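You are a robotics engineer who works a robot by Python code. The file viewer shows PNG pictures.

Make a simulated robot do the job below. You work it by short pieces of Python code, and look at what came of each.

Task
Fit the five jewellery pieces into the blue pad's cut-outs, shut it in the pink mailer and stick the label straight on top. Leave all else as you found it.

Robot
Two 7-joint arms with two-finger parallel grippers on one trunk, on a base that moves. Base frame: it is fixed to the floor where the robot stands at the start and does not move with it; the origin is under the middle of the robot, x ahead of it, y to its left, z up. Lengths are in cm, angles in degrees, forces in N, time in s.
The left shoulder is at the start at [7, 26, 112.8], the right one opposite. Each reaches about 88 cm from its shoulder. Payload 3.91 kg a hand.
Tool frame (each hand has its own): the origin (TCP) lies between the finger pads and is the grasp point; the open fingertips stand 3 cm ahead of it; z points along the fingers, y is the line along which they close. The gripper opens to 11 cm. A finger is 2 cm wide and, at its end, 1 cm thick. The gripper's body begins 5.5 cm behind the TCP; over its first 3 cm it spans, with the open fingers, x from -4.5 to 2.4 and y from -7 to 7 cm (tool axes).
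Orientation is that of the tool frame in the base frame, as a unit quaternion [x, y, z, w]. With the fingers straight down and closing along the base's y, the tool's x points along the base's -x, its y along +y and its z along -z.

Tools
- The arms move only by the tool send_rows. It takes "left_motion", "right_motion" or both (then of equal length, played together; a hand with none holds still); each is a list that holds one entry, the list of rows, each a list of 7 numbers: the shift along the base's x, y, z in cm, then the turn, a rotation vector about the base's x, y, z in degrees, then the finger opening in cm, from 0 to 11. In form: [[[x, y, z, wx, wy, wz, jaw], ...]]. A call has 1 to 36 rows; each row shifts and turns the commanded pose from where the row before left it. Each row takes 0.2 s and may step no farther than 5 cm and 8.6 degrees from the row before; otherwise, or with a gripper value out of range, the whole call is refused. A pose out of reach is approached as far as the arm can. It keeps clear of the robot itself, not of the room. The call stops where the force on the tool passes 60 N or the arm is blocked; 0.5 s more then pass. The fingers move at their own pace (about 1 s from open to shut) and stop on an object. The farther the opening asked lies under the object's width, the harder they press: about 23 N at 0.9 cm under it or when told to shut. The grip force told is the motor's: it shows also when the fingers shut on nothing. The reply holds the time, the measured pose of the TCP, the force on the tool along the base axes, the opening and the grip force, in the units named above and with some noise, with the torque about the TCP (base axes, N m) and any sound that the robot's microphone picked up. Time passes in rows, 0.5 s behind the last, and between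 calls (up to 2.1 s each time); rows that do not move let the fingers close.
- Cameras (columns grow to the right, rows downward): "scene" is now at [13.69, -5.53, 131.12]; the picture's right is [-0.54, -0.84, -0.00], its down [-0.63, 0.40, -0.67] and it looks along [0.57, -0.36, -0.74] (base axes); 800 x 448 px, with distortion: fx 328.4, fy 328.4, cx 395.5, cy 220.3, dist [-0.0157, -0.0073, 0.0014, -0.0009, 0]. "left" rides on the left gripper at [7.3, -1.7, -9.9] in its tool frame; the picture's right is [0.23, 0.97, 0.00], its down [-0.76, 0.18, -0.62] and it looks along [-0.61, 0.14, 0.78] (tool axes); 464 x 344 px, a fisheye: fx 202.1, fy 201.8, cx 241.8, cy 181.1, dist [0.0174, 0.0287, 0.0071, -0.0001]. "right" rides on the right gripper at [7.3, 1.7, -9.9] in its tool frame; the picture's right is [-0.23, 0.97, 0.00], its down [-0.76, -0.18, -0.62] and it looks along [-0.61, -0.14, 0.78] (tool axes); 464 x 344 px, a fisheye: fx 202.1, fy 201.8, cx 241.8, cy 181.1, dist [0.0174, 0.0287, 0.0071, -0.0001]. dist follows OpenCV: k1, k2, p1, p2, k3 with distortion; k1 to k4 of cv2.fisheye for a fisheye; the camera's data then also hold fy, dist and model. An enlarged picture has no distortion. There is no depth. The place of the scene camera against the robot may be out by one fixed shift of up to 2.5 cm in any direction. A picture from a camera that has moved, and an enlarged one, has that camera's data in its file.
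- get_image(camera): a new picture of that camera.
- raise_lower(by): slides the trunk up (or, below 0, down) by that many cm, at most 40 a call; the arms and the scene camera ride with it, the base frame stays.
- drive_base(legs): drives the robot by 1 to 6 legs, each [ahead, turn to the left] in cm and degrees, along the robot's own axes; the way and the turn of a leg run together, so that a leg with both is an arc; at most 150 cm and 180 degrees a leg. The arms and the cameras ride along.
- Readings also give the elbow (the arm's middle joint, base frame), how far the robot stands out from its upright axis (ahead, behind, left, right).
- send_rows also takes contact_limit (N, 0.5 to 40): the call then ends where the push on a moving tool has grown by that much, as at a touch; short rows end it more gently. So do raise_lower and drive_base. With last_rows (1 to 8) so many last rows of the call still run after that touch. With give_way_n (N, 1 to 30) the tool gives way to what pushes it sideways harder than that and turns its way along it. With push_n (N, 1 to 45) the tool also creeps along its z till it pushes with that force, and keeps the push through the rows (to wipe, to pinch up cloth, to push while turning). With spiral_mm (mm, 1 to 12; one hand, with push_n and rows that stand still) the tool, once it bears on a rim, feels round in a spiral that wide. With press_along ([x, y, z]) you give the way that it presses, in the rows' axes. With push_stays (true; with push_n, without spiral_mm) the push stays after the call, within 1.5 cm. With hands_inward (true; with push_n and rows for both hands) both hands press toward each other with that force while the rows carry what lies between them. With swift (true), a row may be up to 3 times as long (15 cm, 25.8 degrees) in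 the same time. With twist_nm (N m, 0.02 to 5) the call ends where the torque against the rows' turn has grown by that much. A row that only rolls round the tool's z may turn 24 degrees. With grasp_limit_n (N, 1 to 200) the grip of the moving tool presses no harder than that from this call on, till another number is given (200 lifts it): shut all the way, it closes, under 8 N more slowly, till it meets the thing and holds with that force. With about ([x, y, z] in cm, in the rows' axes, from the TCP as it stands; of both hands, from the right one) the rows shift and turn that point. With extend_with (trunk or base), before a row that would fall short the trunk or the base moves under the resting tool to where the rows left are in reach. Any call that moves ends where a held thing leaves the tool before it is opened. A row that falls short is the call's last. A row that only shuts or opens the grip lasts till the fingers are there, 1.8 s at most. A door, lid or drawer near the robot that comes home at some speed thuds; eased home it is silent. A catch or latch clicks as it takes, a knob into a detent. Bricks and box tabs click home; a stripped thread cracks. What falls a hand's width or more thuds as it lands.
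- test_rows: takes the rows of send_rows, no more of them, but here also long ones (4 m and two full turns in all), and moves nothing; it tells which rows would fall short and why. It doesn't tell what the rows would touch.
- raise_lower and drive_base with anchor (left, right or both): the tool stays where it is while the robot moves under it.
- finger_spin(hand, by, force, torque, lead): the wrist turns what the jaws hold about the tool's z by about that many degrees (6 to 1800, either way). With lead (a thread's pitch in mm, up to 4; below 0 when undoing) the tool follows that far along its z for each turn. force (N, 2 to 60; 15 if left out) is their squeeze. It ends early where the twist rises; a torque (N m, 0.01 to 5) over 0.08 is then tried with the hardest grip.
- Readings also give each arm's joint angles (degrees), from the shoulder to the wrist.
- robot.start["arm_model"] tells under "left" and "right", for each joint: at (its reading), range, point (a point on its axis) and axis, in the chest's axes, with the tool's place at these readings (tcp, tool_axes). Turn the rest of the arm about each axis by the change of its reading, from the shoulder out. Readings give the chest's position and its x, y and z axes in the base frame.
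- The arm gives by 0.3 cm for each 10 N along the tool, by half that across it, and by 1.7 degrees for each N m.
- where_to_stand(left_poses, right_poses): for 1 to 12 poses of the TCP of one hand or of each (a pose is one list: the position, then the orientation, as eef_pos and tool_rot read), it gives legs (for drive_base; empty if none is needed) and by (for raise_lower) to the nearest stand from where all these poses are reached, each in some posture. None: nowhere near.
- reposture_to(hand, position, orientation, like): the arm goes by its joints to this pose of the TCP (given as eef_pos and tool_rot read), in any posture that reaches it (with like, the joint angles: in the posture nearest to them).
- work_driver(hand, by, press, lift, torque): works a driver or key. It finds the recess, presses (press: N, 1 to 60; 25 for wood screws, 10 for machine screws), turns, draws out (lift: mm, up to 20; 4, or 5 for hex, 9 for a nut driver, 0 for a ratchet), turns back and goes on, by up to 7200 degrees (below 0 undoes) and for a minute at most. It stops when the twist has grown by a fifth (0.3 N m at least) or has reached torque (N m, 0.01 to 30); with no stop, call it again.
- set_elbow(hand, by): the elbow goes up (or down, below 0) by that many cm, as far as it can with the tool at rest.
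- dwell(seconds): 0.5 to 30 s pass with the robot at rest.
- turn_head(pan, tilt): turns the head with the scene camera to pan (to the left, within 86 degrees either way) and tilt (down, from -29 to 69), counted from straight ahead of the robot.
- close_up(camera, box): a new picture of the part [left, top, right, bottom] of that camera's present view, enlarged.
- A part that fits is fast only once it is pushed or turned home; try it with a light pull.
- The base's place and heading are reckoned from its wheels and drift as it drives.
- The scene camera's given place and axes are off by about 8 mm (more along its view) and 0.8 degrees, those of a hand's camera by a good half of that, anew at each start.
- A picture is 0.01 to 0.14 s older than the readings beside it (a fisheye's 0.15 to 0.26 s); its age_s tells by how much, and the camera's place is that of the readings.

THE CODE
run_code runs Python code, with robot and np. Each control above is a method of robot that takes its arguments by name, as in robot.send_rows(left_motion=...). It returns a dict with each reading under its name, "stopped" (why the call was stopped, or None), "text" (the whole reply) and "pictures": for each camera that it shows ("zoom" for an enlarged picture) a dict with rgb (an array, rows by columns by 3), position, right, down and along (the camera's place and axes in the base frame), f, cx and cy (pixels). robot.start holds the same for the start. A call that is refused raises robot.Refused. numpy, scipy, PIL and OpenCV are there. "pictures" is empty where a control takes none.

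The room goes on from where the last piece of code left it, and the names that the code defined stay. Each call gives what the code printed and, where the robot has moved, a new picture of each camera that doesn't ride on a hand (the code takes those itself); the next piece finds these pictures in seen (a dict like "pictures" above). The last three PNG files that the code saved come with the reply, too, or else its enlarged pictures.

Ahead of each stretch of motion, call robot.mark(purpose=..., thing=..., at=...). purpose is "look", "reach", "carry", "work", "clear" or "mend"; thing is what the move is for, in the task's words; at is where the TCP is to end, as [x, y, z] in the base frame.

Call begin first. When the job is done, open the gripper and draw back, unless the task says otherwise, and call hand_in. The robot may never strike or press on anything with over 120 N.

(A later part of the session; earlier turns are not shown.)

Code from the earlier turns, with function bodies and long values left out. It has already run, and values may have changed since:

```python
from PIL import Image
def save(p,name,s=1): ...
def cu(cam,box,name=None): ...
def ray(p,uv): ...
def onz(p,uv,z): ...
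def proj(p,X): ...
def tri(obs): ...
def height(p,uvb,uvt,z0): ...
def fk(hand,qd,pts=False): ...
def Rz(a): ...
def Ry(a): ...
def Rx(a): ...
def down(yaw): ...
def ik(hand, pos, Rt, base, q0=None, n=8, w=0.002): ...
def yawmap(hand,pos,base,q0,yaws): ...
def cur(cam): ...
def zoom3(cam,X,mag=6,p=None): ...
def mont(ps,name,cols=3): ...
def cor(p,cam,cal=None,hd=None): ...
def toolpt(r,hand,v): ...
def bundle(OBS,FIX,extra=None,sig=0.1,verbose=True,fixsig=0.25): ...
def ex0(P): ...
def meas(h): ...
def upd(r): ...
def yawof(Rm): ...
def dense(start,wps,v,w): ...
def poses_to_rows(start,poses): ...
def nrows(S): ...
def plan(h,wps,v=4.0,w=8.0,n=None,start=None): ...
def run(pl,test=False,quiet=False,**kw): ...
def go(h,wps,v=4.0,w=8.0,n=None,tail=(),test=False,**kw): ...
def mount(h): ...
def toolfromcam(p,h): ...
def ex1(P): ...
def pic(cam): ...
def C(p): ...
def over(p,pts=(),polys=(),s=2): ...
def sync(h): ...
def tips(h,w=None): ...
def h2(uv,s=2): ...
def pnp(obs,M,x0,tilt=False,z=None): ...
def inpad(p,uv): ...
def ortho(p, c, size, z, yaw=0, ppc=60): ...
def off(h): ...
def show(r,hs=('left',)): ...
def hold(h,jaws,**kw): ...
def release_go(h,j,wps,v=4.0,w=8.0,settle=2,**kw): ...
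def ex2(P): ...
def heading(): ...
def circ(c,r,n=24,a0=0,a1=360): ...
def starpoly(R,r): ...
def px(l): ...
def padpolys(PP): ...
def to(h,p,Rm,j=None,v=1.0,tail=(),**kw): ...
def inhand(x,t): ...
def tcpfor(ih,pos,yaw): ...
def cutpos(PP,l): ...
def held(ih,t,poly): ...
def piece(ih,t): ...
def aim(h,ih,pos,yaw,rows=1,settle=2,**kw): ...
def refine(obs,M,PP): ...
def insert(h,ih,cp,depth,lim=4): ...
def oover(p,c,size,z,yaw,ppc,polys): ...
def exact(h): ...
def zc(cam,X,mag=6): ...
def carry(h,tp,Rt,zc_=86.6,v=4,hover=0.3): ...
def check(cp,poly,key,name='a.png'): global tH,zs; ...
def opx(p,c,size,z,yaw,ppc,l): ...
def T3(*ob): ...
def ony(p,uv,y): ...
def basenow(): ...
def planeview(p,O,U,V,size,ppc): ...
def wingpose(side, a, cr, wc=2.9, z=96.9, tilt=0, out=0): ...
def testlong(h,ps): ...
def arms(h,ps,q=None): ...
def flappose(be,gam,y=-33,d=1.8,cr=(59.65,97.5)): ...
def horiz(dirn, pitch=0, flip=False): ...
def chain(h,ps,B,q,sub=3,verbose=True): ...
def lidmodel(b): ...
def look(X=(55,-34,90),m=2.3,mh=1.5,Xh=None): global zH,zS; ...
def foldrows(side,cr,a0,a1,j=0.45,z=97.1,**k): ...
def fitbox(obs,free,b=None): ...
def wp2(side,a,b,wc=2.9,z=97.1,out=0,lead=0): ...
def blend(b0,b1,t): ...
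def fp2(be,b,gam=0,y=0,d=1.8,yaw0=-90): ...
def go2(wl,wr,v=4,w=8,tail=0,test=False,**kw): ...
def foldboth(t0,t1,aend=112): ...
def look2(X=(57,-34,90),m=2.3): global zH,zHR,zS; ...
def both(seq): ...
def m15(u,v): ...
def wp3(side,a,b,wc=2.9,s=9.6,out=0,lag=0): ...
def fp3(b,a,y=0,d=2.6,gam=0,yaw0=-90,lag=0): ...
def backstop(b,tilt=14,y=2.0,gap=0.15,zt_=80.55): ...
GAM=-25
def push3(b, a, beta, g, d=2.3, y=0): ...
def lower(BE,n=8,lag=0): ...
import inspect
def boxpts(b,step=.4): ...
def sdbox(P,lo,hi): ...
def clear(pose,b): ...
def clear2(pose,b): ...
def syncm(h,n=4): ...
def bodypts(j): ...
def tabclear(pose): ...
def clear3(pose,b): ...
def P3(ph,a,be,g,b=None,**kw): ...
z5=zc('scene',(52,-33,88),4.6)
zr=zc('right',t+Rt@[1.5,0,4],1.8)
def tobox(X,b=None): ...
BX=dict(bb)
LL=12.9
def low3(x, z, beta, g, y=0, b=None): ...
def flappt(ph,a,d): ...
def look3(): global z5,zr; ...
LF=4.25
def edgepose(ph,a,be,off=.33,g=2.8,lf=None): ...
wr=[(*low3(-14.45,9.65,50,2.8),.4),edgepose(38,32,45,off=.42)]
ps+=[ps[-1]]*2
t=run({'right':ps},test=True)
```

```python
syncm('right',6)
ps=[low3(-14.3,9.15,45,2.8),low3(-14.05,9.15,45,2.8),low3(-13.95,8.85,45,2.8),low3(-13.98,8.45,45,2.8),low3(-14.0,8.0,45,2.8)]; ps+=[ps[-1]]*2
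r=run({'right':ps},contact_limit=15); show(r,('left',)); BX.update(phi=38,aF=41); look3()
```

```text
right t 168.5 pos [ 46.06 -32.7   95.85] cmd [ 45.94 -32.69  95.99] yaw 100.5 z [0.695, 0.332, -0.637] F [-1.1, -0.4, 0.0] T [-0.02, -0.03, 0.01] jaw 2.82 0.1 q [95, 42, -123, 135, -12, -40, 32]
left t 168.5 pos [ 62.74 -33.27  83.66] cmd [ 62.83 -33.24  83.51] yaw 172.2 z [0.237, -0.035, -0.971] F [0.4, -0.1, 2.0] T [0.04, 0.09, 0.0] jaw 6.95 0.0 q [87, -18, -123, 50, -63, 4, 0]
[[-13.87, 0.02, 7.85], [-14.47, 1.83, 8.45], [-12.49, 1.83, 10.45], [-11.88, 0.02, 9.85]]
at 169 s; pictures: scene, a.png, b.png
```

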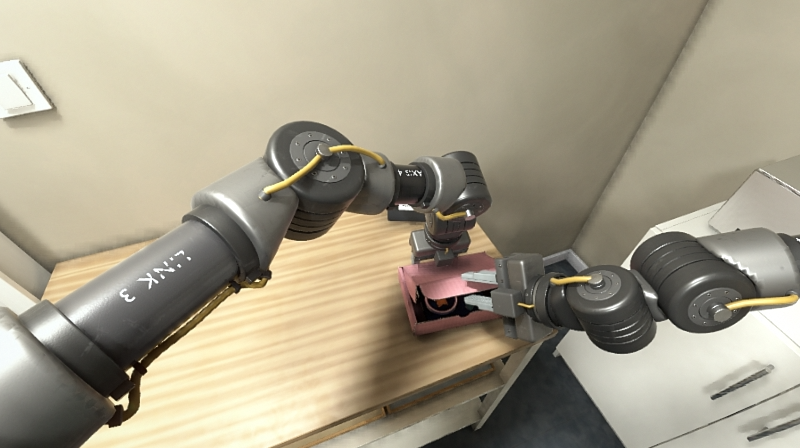

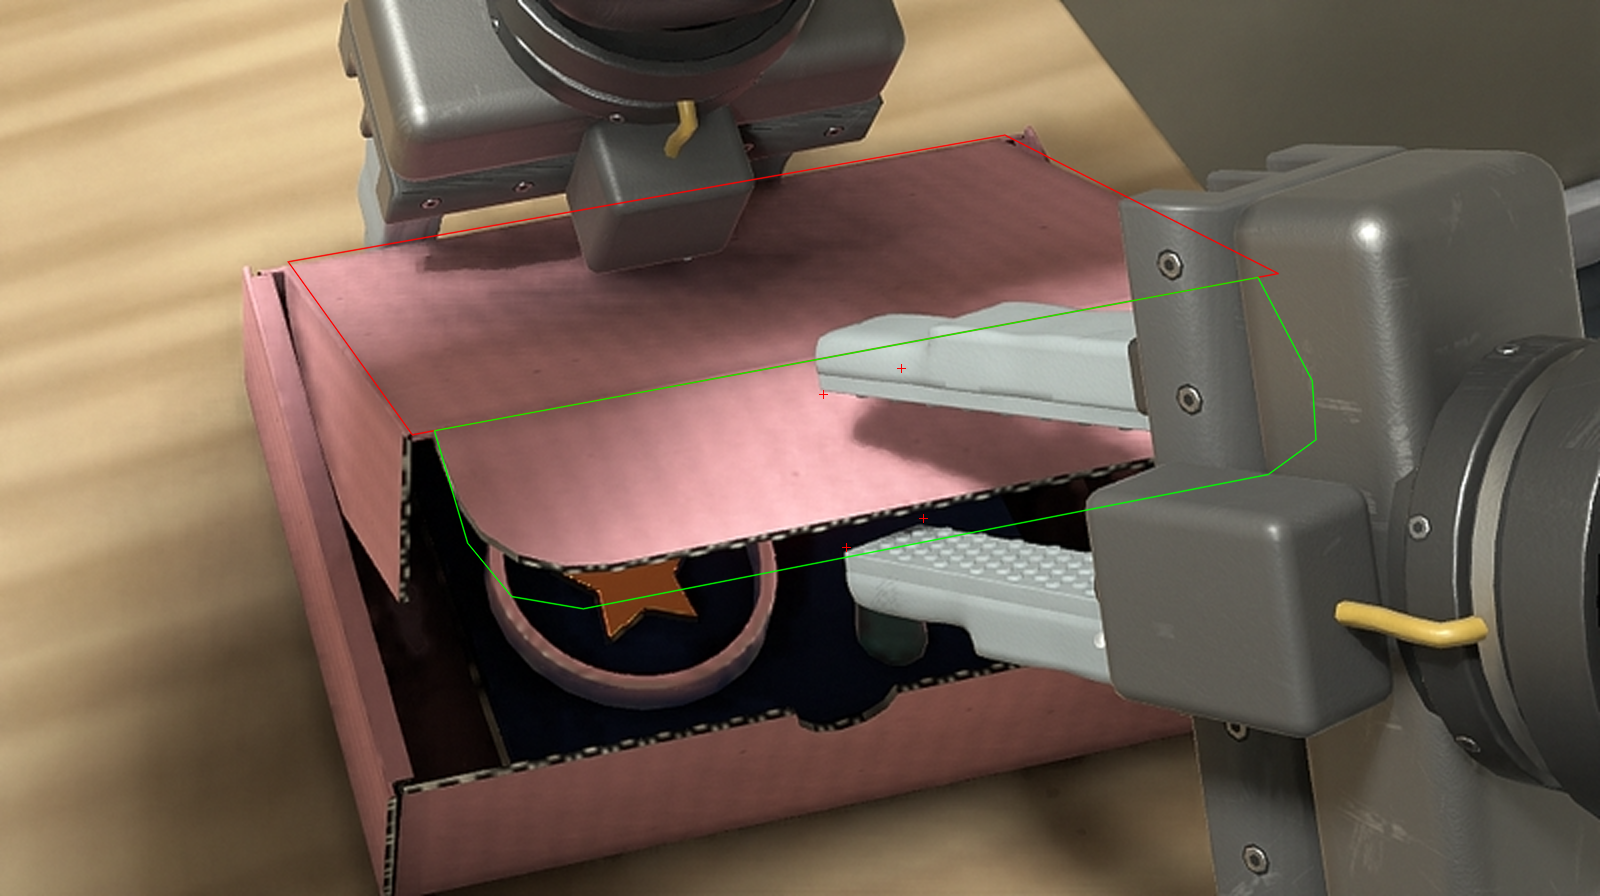

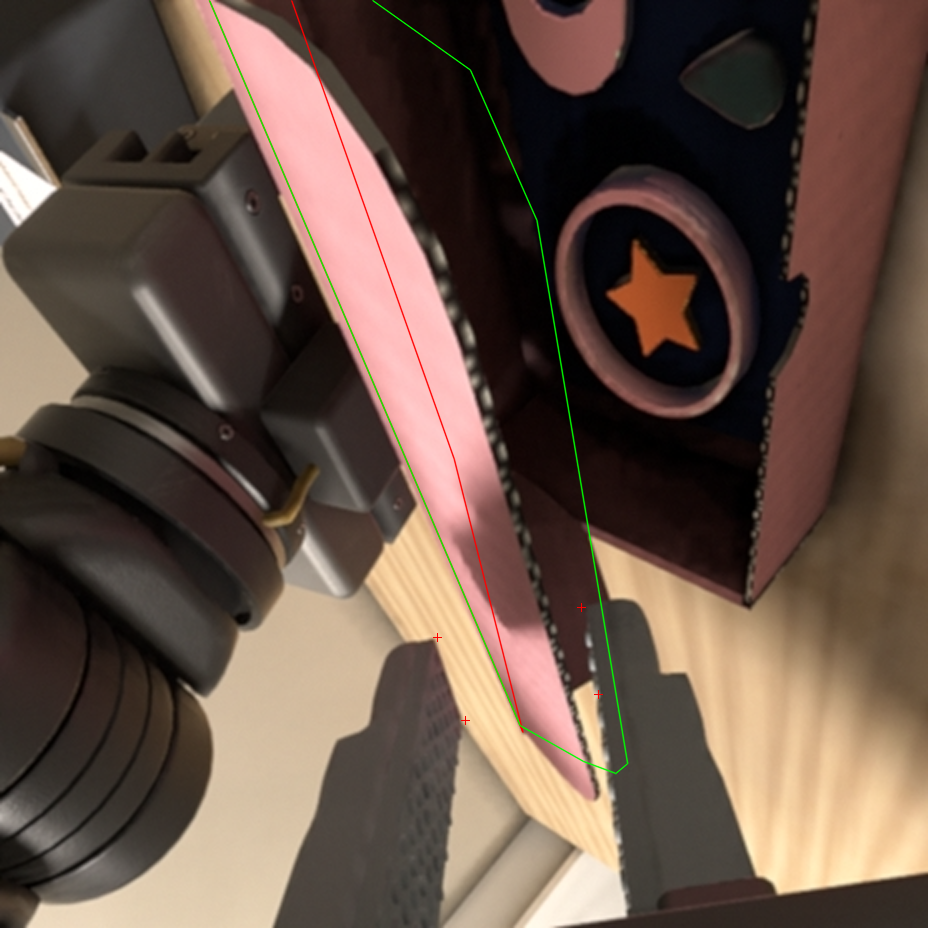

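```python
syncm('right',6)
p0,R0,_=low3(-14.5,9.95,45,0)
ps=plan('right',[(p0,R0,2.8)],v=1,w=5); ps[-1]=(p0,R0,0.0); ps+=[ps[-1]]*3
robot.mark(purpose='mend',thing='pink mailer',at=[float(x) for x in p0.round(1)])
r=run({'right':ps}); BX.update(phi=38,aF=21); exec(inspect.getsource(lidmodel)) if False else None; look3()
```

```text
right t 170.4 pos [ 44.51 -32.43  97.02] cmd [ 44.46 -32.48  96.95] yaw 99.9 z [0.694, 0.326, -0.642] F [0.0, 0.8, -0.2] T [0.02, -0.01, -0.02] jaw 0.1 0.1 q [97, 42, -123, 139, -15, -42, 36]
[[-14.5, 0.04, 9.97], [-15.08, 1.86, 10.57], [-15.01, 1.86, 10.64], [-14.43, 0.04, 10.04]]
at 170 s; pictures: scene, a.png, b.png
```

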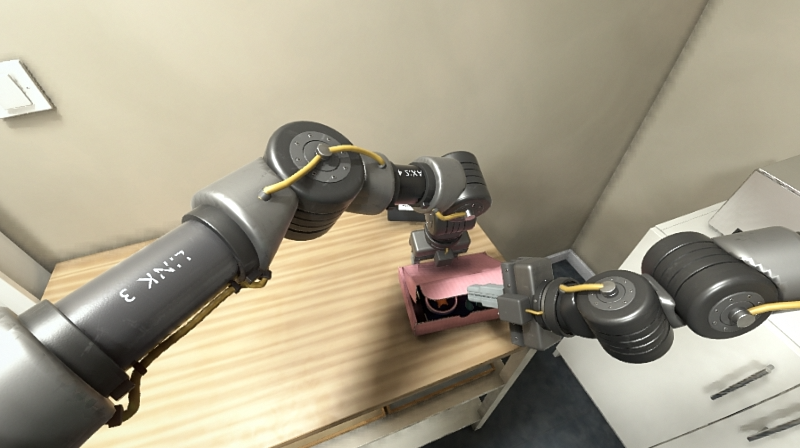

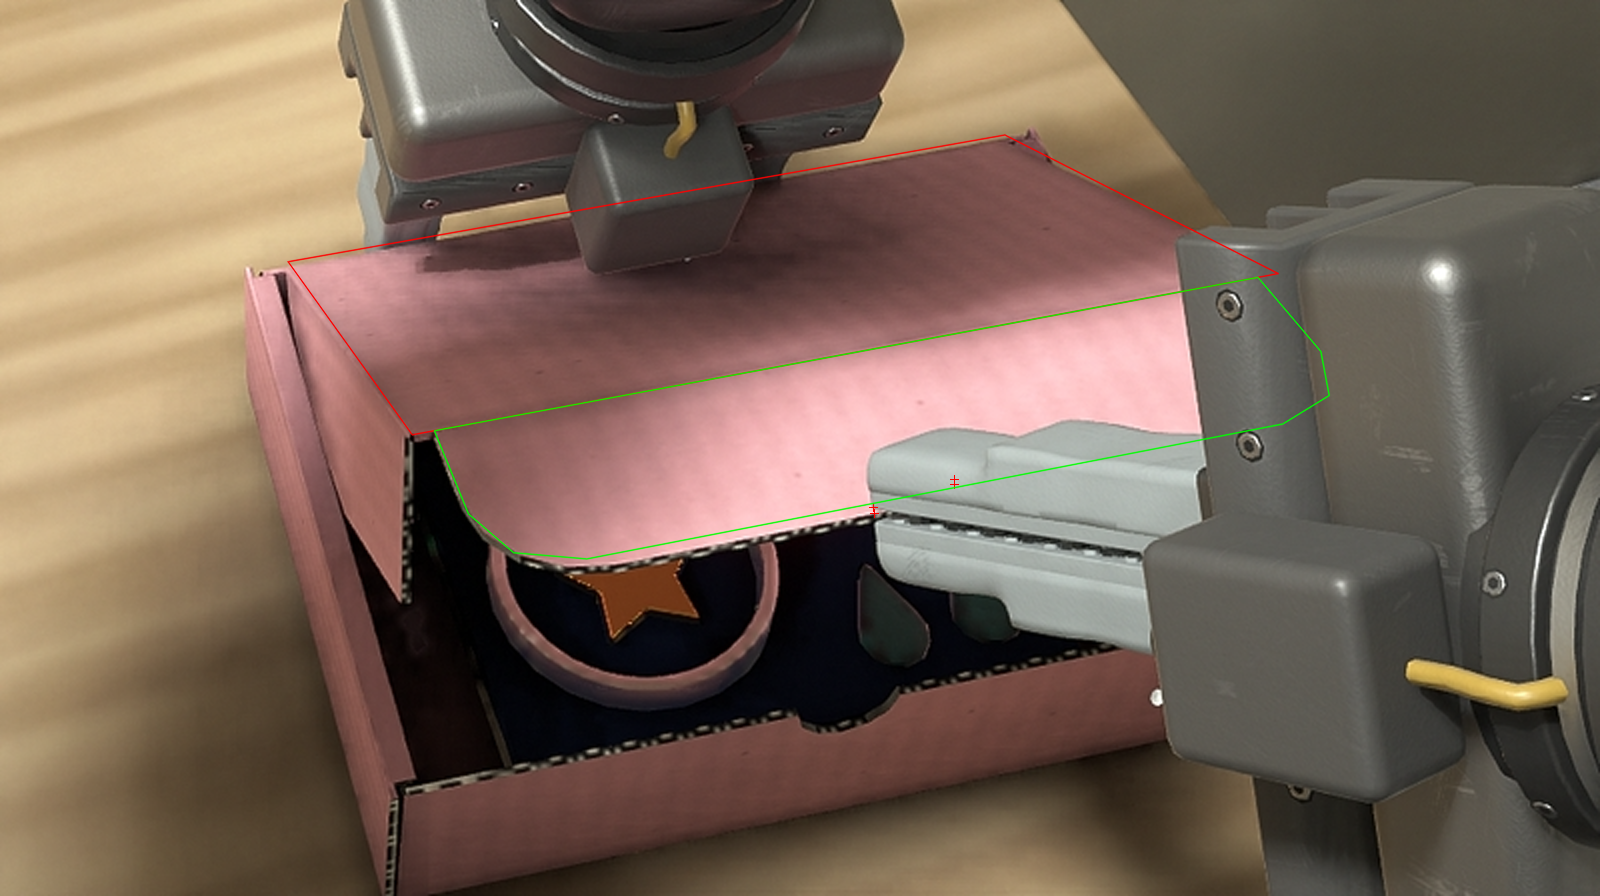

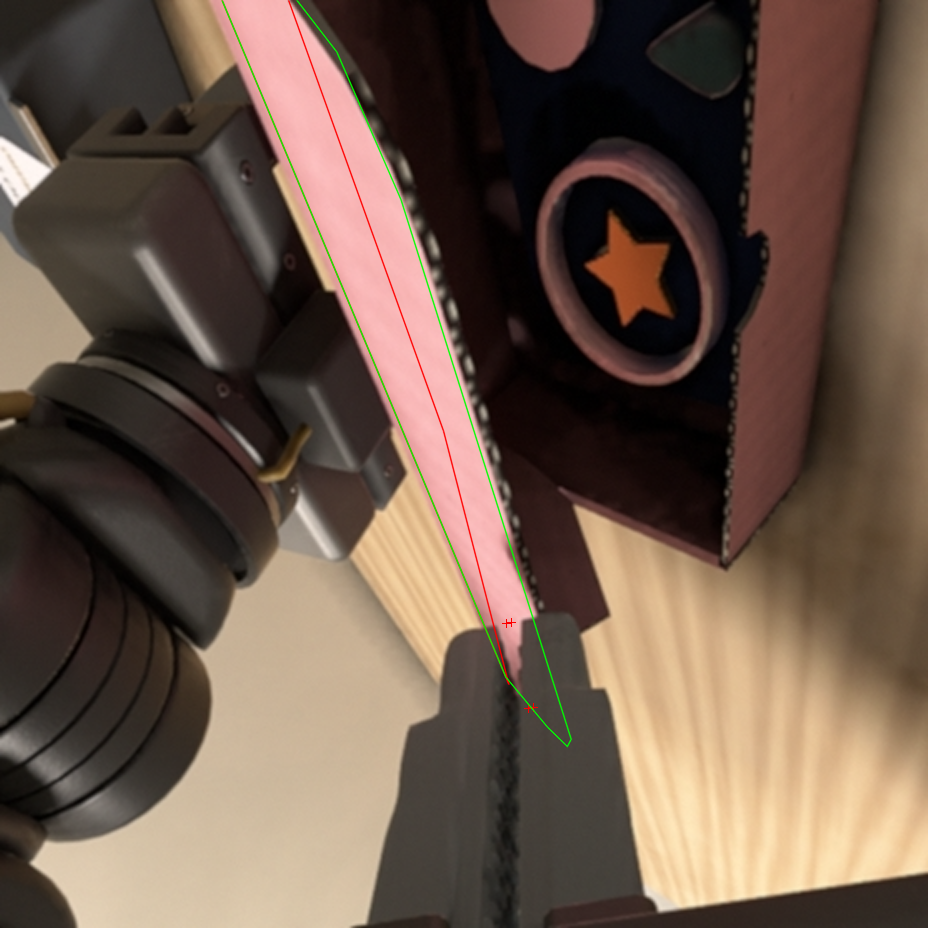

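```python
syncm('right',6)
wr=[(*low3(-14.15,9.25,45,0),.15)]+[(*edgepose(38-(a-25)/55,a,45+(a-25)*10/55,off=.15,g=0,lf=4.15),0) for a in(28,36,44,52,60,70,80)]
ps=plan('right',wr,v=.55,w=3); ps+=[ps[-1]]*2
t=run({'right':ps},test=True)
if 'every row is in reach' in t:
    robot.mark(purpose='work',thing='pink mailer',at=[float(x) for x in ps[-1][0].round(1)])
    r=run({'right':ps},contact_limit=15); show(r,('left',)); BX.update(phi=37,aF=80); look3()
```

```text
15 rows: every row is in reach
right t 173.6 pos [ 45.15 -32.71  91.55] cmd [ 45.35 -32.61  91.64] yaw 103.2 z [0.792, 0.317, -0.522] F [-2.6, -0.2, 1.1] T [-0.01, 0.01, 0.01] jaw 0.01 17.7 q [71, 48, -115, 133, 10, -43, -4]
left t 173.6 pos [ 62.74 -33.24  83.59] cmd [ 62.83 -33.24  83.51] yaw 172.3 z [0.239, -0.033, -0.97] F [1.6, -0.5, 0.9] T [-0.06, 0.05, 0.1] jaw 6.95 0.0 q [87, -18, -123, 50, -63, 4, 1]
[[-13.44, -0.12, 4.96], [-14.14, 1.69, 5.44], [-14.13, 1.69, 5.45], [-13.43, -0.12, 4.97]]
at 174 s; pictures: scene, a.png, b.png
```

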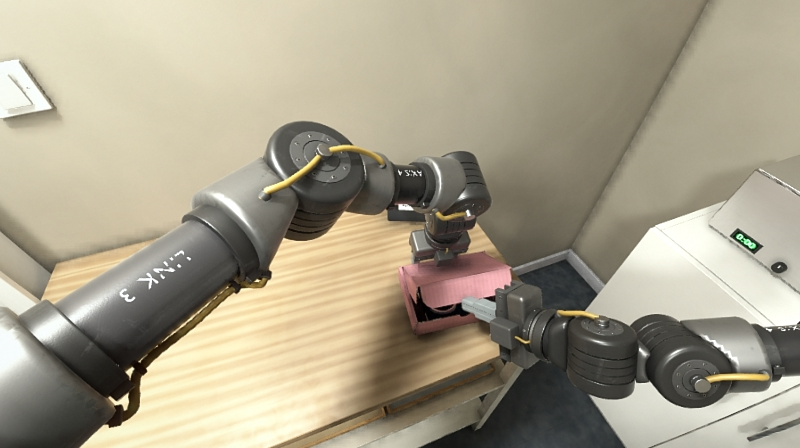

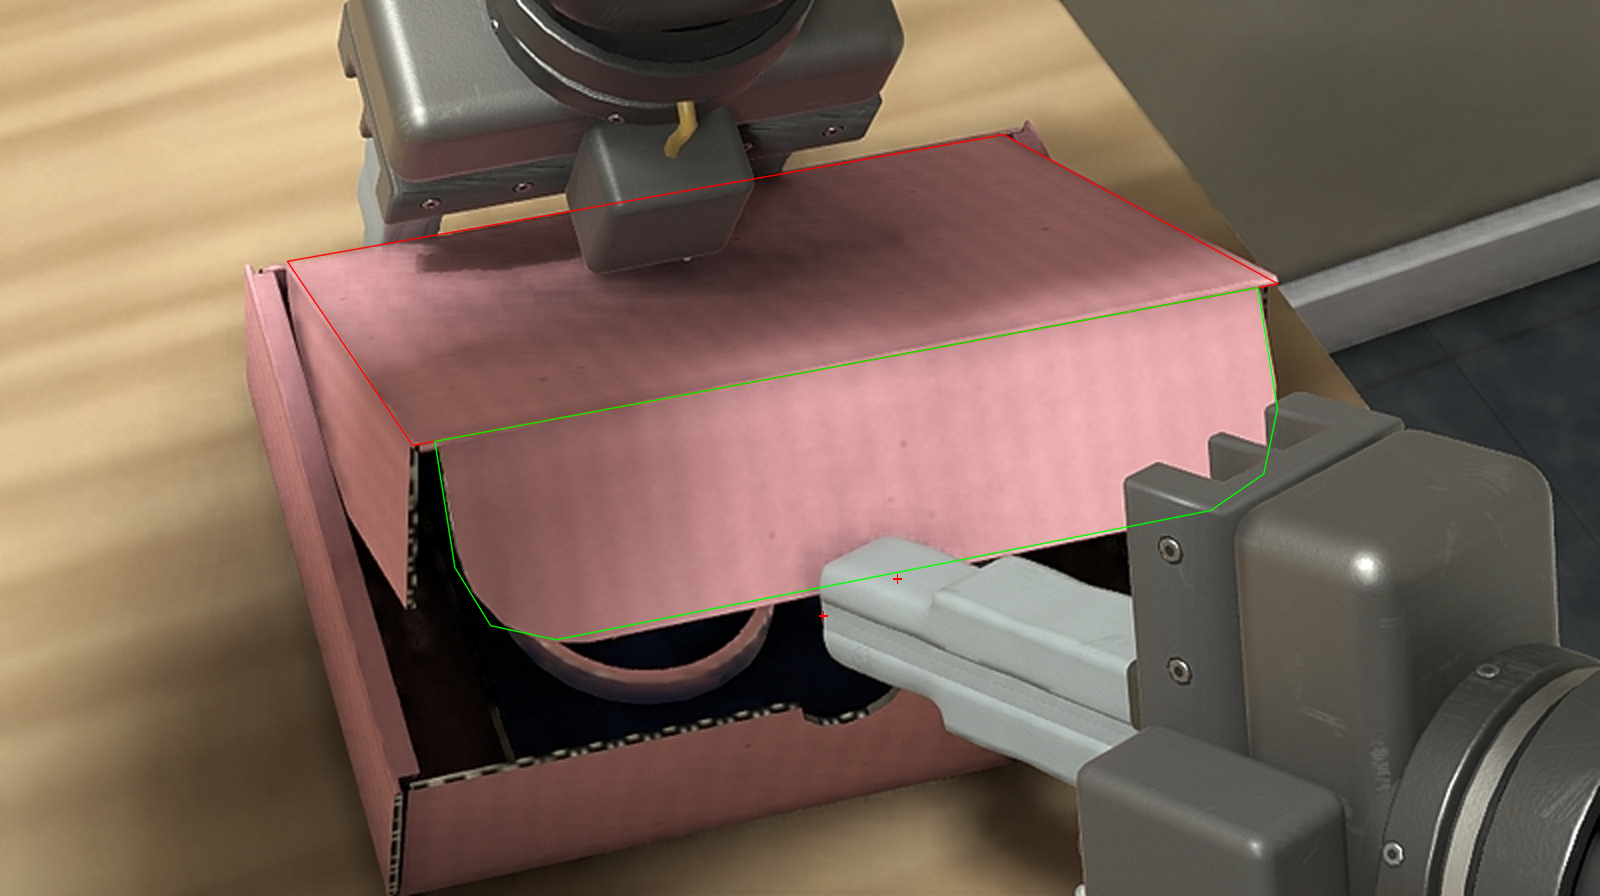

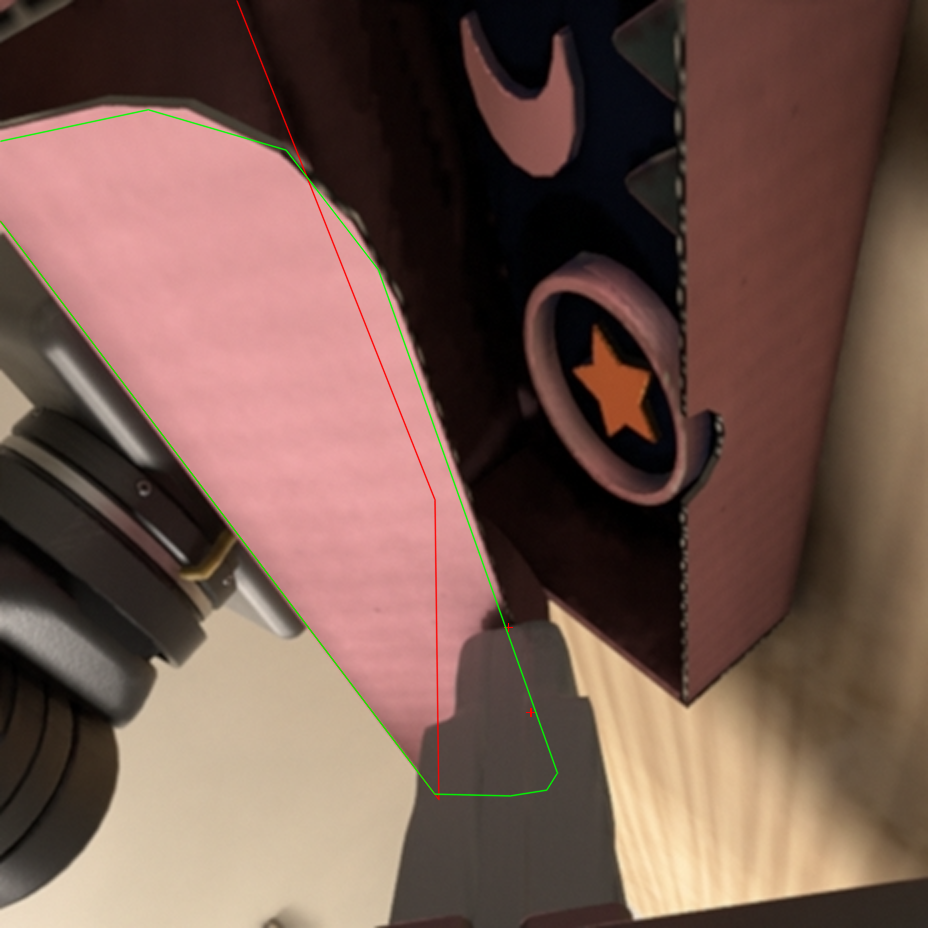

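```python
def facepose(ph,a,be,d,g,gcmd=None):
    x,z=flappt(ph,a,d); e=np.radians(a-ph); so=.07+max(0,.7*np.sin(np.radians(be)-e))
    p,R_,_=low3(x-so*np.sin(e),z+so*np.cos(e),be,g); return p,R_,g if gcmd is None else gcmd
syncm('right',6)
ps=[facepose(37.3,84,56,4.2,0),facepose(37.3,90,58,4.0,0),facepose(37.5,94,60.5,3.5,0),facepose(37.7,97,62.5,2.9,0),facepose(37.7,98,64,2.3,0),
    facepose(37.7,99,64,2.2,.7,0),facepose(37.7,99,64,2.1,1.3),facepose(37.5,100,64,2.05,2.0),facepose(37,101,64,2.0,2.7),facepose(35.5,103,64,2.0,2.7),facepose(33,105,63,2.0,2.7)]; ps+=[ps[-1]]*2
for q_ in ps[:-2]: print(q_[0].round(2),q_[2])
t=run({'right':ps},test=True)
if 'every row is in reach' in t:
    robot.mark(purpose='work',thing='pink mailer',at=[float(x) for x in ps[-1][0].round(1)])
    r=run({'right':ps},contact_limit=20); show(r,('left',)); BX.update(phi=33,aF=105); look3()
```

```text
[ 45.29 -32.6   91.42] 0
[ 45.71 -32.66  91.16] 0
[ 46.17 -32.72  91.33] 0
[ 46.59 -32.78  91.68] 0
[ 46.89 -32.82  92.11] 0
[ 47.13 -32.86  92.48] 0
[ 47.31 -32.88  92.84] 1.3
[ 47.51 -32.91  93.13] 2.0
[ 47.68 -32.93  93.37] 2.7
[ 47.59 -32.92  93.04] 2.7
[ 47.46 -32.9   92.55] 2.7
13 rows: every row is in reach
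right t 176.4 pos [ 47.59 -32.87  92.76] cmd [ 47.46 -32.9   92.55] yaw 104.5 z [0.861, 0.306, -0.406] F [-3.2, -1.2, 1.1] T [-0.05, 0.06, 0.01] jaw 2.7 0.1 q [66, 47, -112, 130, 21, -41, -18]
left t 176.4 pos [ 62.72 -33.23  83.62] cmd [ 62.83 -33.24  83.51] yaw 172.2 z [0.239, -0.034, -0.97] F [1.7, -0.3, 1.7] T [-0.04, 0.01, 0.04] jaw 6.95 0.0 q [88, -18, -123, 50, -63, 4, 1]
[[-11.37, 0.06, 5.36], [-12.12, 1.87, 5.75], [-10.91, 1.86, 8.16], [-10.16, 0.04, 7.77]]
at 176 s; pictures: scene, a.png, b.png
```

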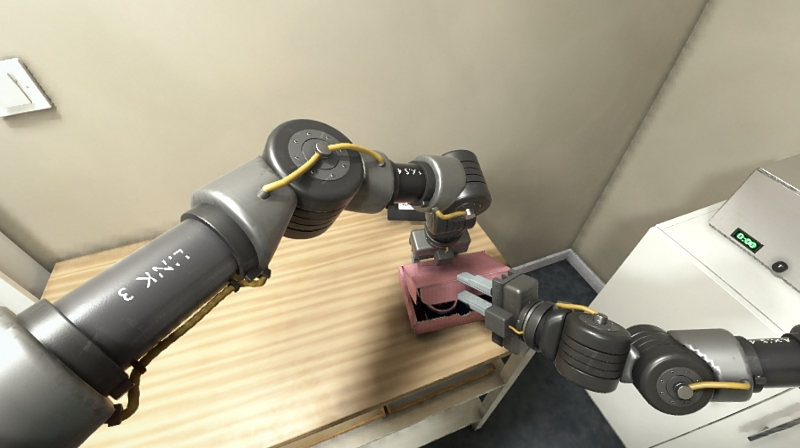

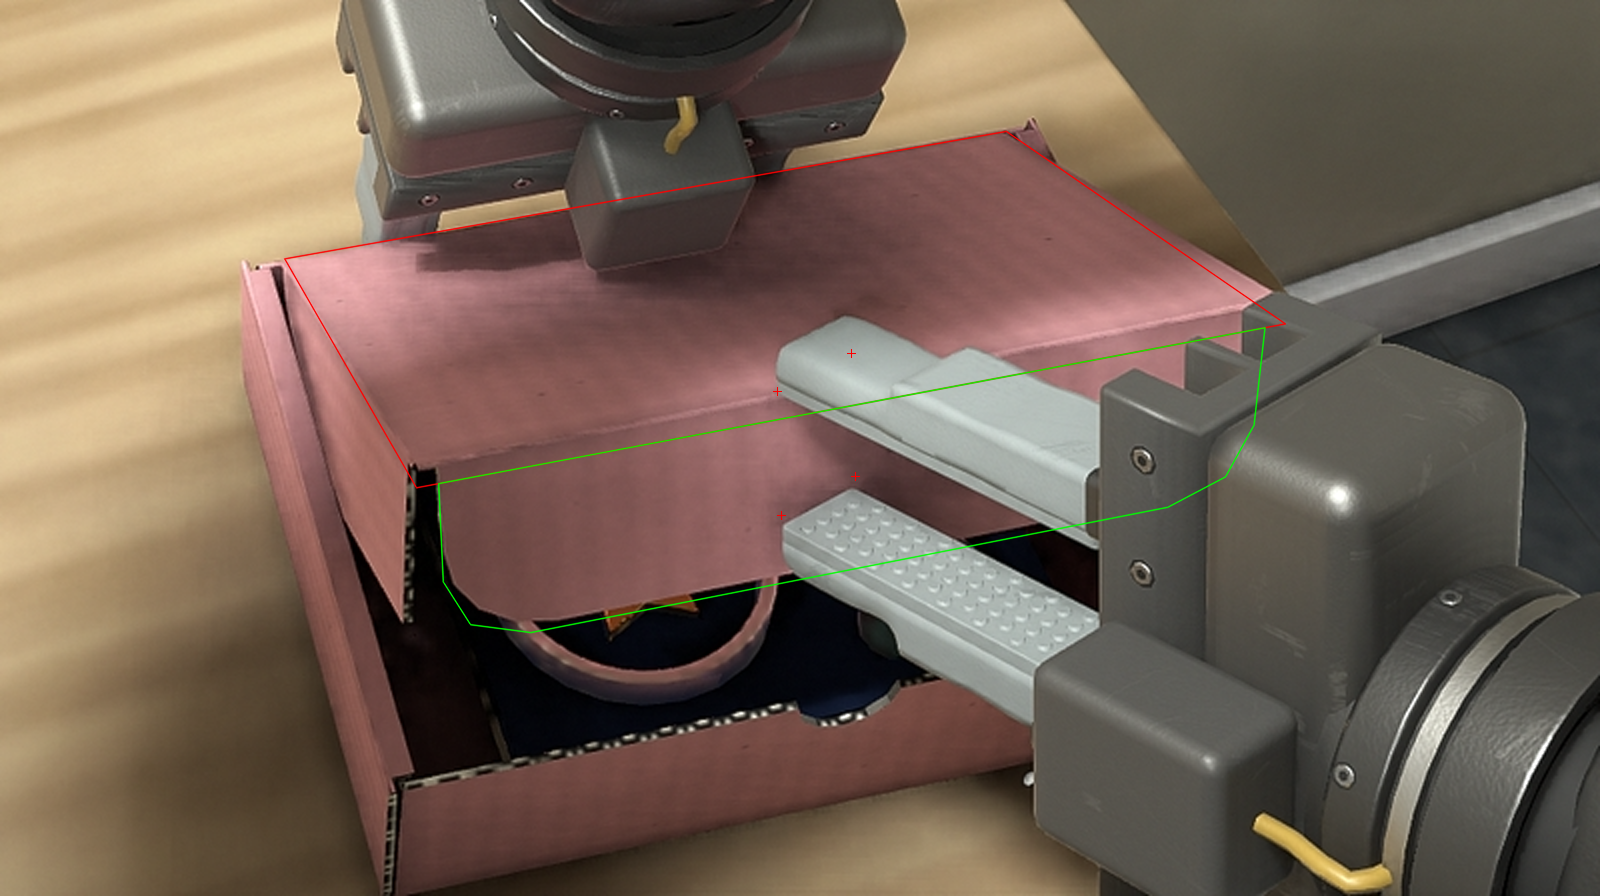

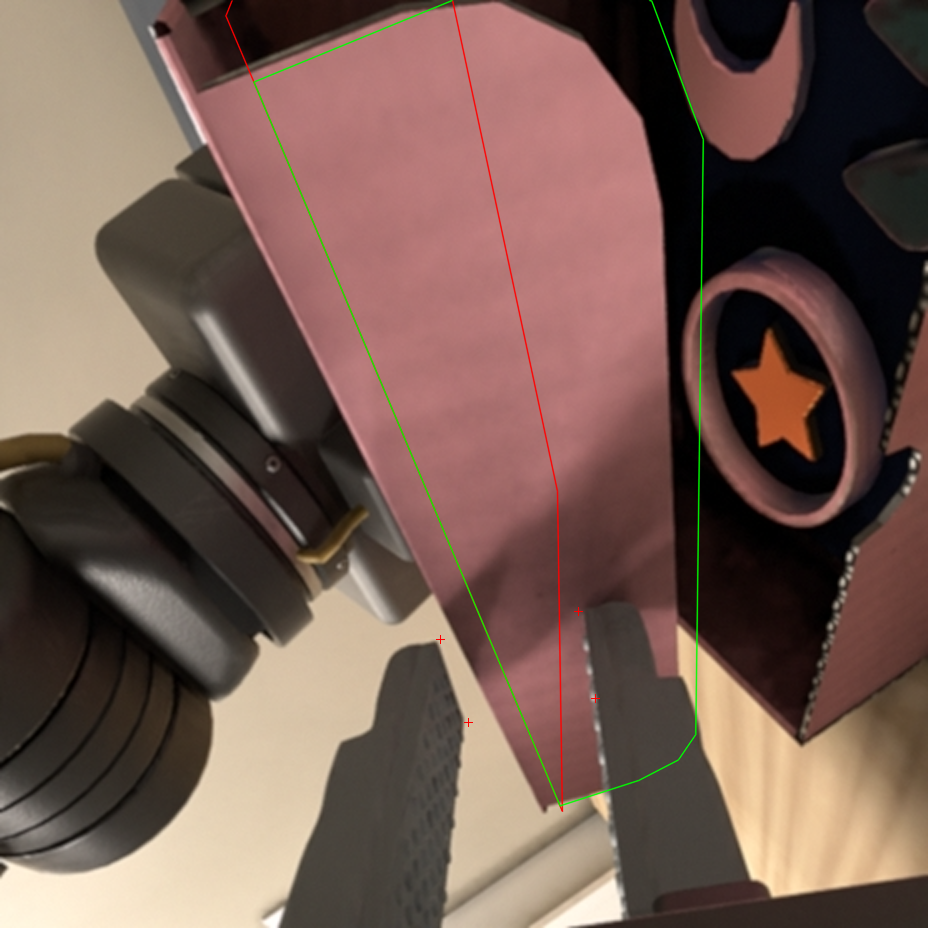

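```python
syncm('right',6)
wr=[(*facepose(ph,a,be,2.25,2.7),0) for ph,a,be in[(33,106,62),(29,109,60.5),(25,110.5,59),(21,110,58)]]
ps=plan('right',wr,v=.6,w=3); ps+=[ps[-1]]*2
t=run({'right':ps},test=True)
if 'every row is in reach' in t:
    robot.mark(purpose='work',thing='pink mailer',at=[float(x) for x in ps[-1][0].round(1)])
    r=run({'right':ps},contact_limit=12); show(r,('left',)); BX.update(phi=21,aF=110); look3()
```

```text
9 rows: every row is in reach
right t 178.5 pos [ 46.91 -32.79  89.92] cmd [ 47.06 -32.85  89.96] yaw 103.6 z [0.818, 0.311, -0.484] F [-1.9, 0.8, 1.0] T [0.01, 0.1, 0.01] jaw 2.75 0.3 q [67, 46, -114, 128, 15, -41, -11]
left t 178.5 pos [ 62.72 -33.23  83.61] cmd [ 62.83 -33.24  83.51] yaw 172.2 z [0.239, -0.034, -0.97] F [1.3, -0.5, 1.7] T [-0.01, 0.03, 0.06] jaw 6.95 0.2 q [88, -18, -123, 50, -63, 4, 1]
[[-12.33, 0.03, 2.3], [-13.05, 1.84, 2.75], [-11.58, 1.85, 5.08], [-10.87, 0.04, 4.63]]
at 179 s; pictures: scene, a.png, b.png
```

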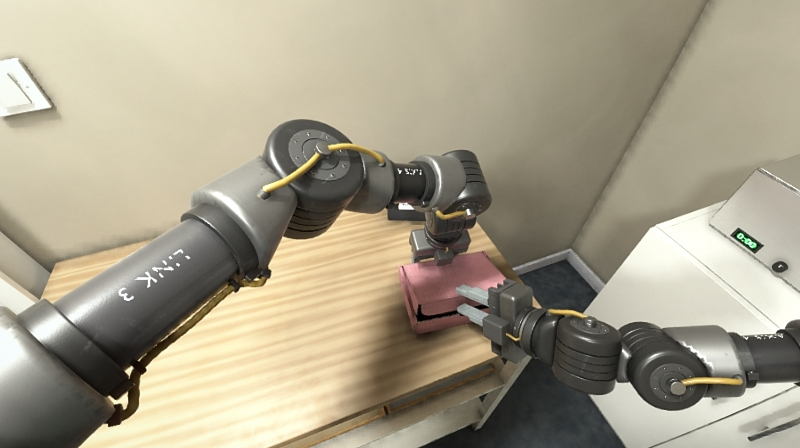

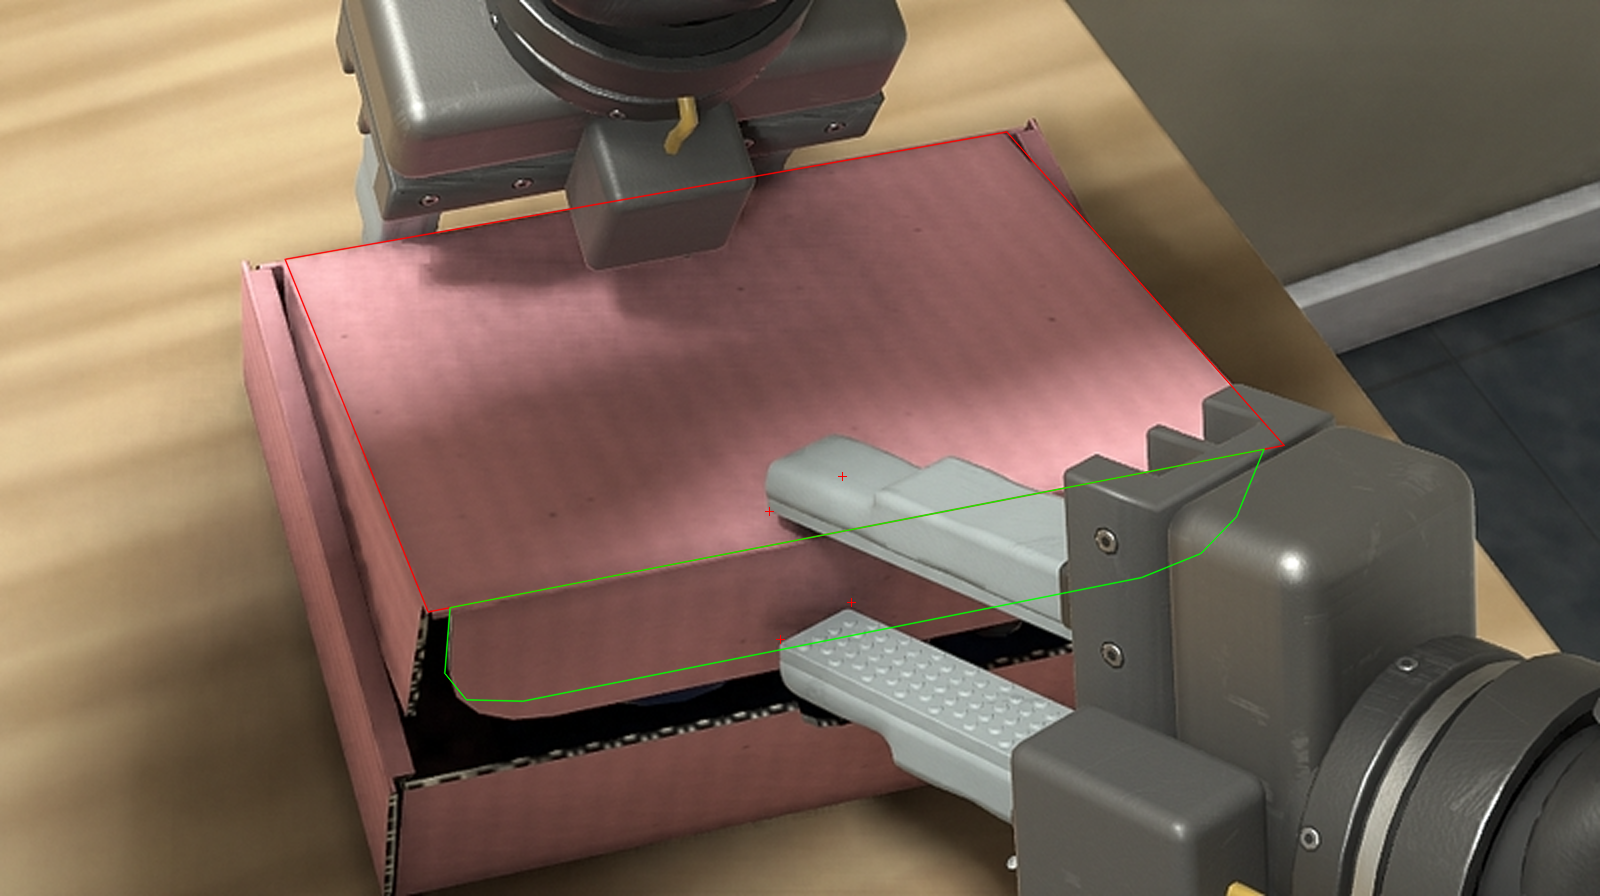

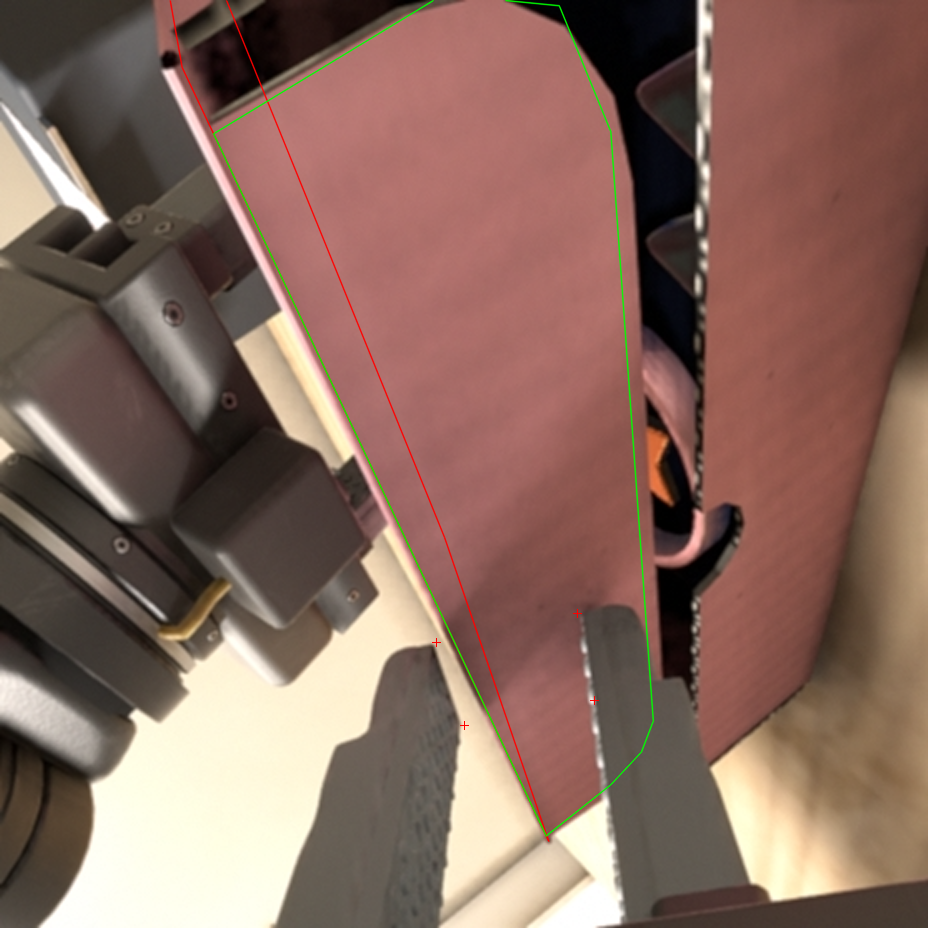

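```python
syncm('right',6)
wr=[(*low3(-12.27,1.7,58,2.7),0),low3(-12.5,.75,57,2.7)]
ps=plan('right',wr,v=.5,w=3); ps+=[ps[-1]]*2
r=run({'right':ps},contact_limit=6); BX.update(phi=13.5,aF=104); look3()
```

```text
right t 180.3 pos [ 46.75 -32.83  88.32] cmd [ 46.76 -32.8   88.37] yaw 103.5 z [0.812, 0.315, -0.491] F [-2.3, 1.1, 0.6] T [0.03, 0.09, 0.03] jaw 2.74 0.7 q [65, 46, -114, 127, 16, -39, -12]
[[-12.52, -0.02, 0.69], [-13.23, 1.79, 1.15], [-11.74, 1.79, 3.45], [-11.03, -0.02, 2.99]]
at 180 s; pictures: scene, a.png, b.png
```

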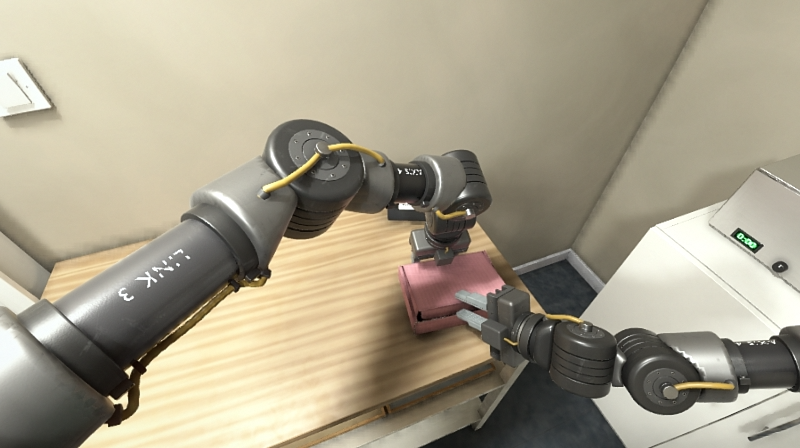

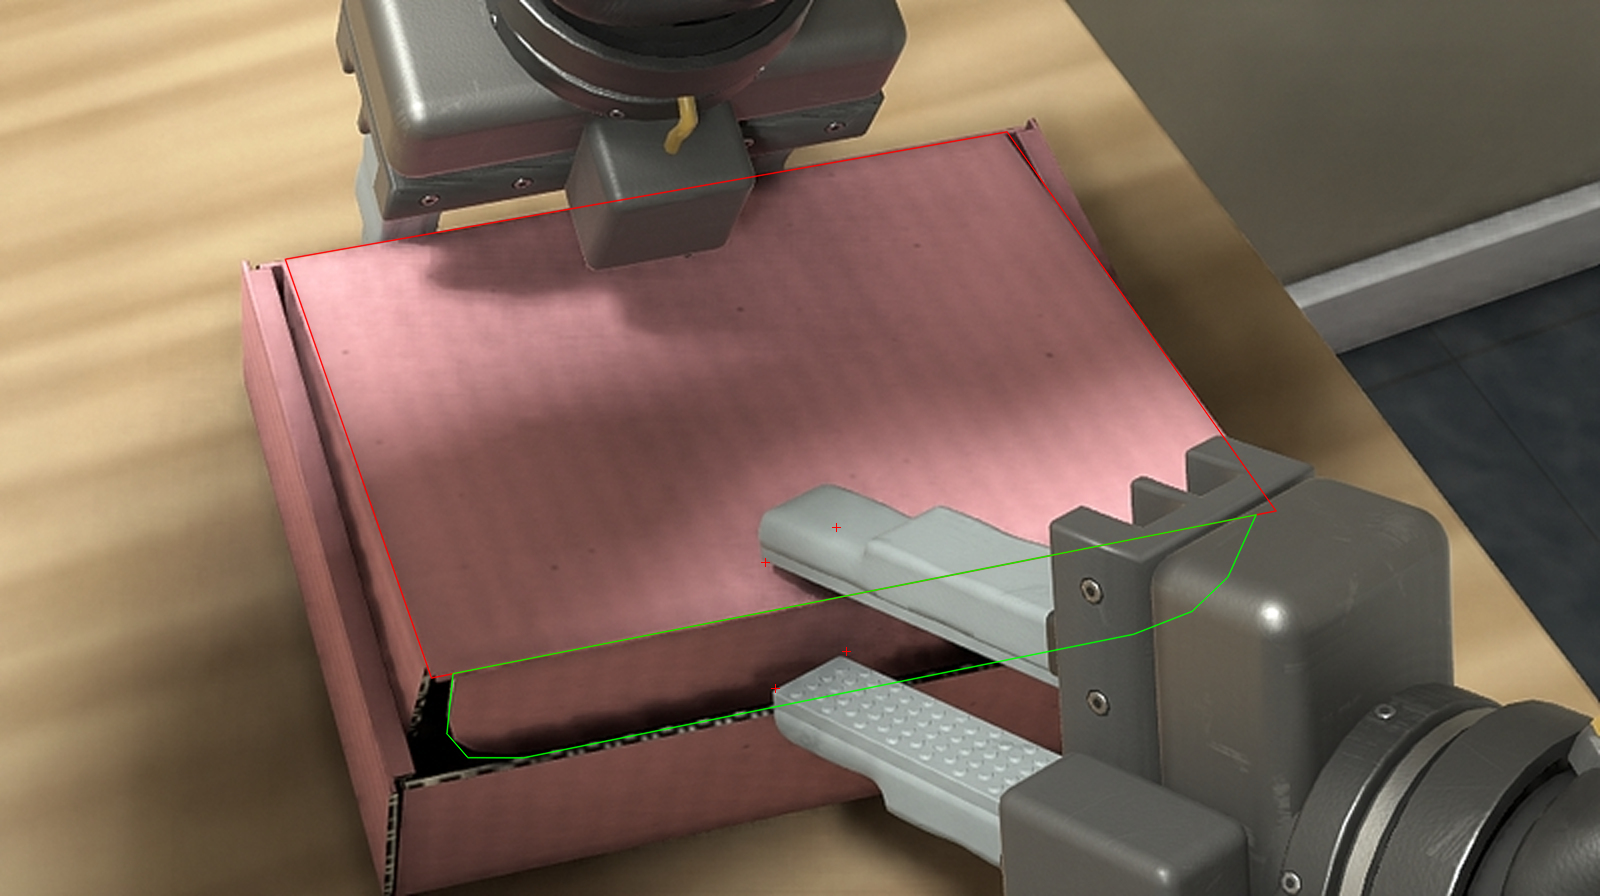

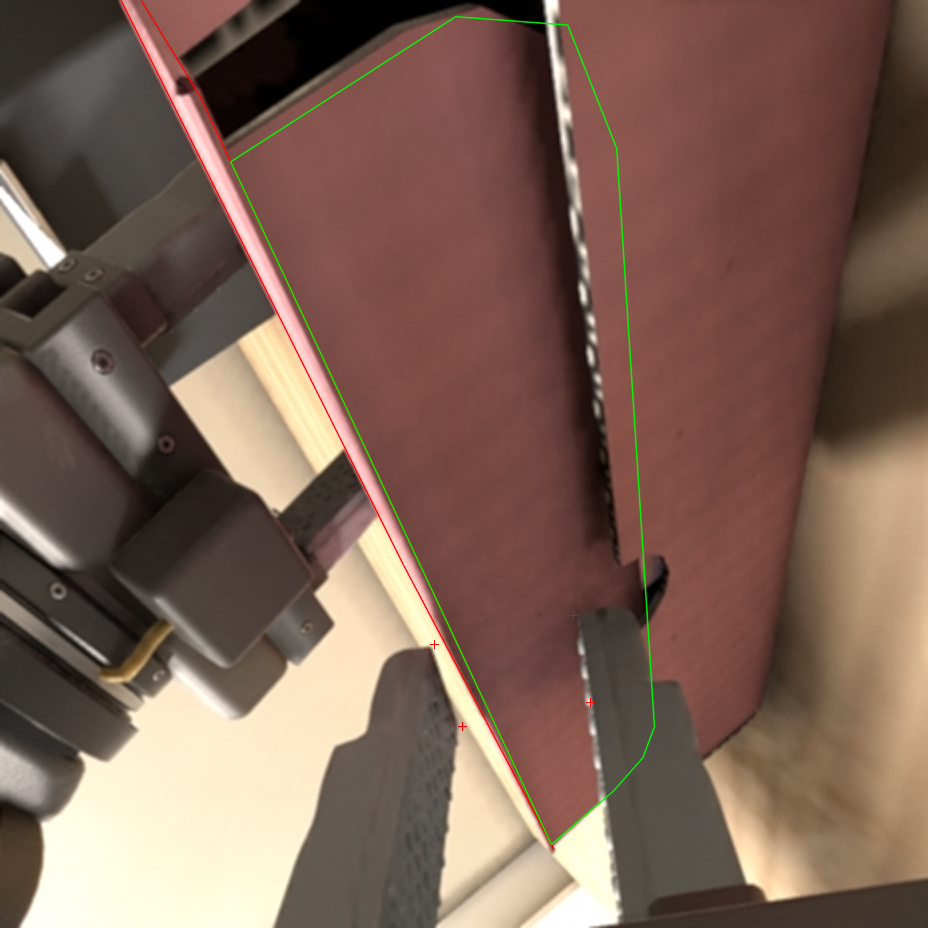

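```python
def up3(x,z,be,g,y=0):
    b_=np.radians(be); return low3(x-g*np.cos(b_),z-g*np.sin(b_),be,g,y)
syncm('right',6)
ps=[up3(-11.08,2.8,53,2.75),up3(-11.1,2.68,48,2.75),up3(-11.1,2.58,43,2.75),up3(-11.1,2.5,39,3.4),up3(-11.15,2.2,38,3.4),up3(-11.25,1.7,38,3.4),up3(-11.3,1.15,38,3.4),up3(-11.33,.65,38,3.4),up3(-11.35,.28,38,3.4),up3(-11.35,.05,38,3.4)]; ps+=[ps[-1]]*3
for q_ in ps[:-3]: print(q_[0].round(2),clear3(q_,BX)['wall'],tabclear(q_))
t=run({'right':ps},test=True)
if 'every row is in reach' in t:
    robot.mark(purpose='work',thing='pink mailer',at=[float(x) for x in ps[-1][0].round(1)])
    r=run({'right':ps},contact_limit=12); BX.update(phi=0,aF=90); look3()
```

```text
[ 46.74 -32.8   88.37] (-0.0, 7.1) 4.6
[ 46.8  -32.81  88.54] (0.2, 7.3) 4.7
[ 46.91 -32.83  88.72] (0.4, 7.5) 4.8
[ 46.76 -32.8   88.65] (0.6, 7.7) 4.5
[ 46.74 -32.8   88.41] (0.6, 7.5) 4.3
[ 46.64 -32.79  87.91] (0.8, 7.2) 3.8
[ 46.59 -32.78  87.36] (0.8, 6.8) 3.3
[ 46.56 -32.78  86.86] (0.8, 6.4) 2.8
[ 46.54 -32.77  86.49] (1.0, 6.2) 2.4
[ 46.54 -32.77  86.26] (0.8, 6.0) 2.2
13 rows: every row is in reach
right t 183.1 pos [ 46.63 -32.79  86.33] cmd [ 46.54 -32.77  86.26] yaw 97.7 z [0.611, 0.339, -0.716] F [0.1, -0.3, 1.9] T [0.0, -0.04, -0.04] jaw 3.4 1.1 q [81, 40, -120, 123, -12, -35, 27]
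[[-13.94, -0.01, -1.97], [-14.45, 1.81, -1.3], [-11.77, 1.8, 0.78], [-11.26, -0.02, 0.11]]
at 183 s; pictures: scene, a.png, b.png
```

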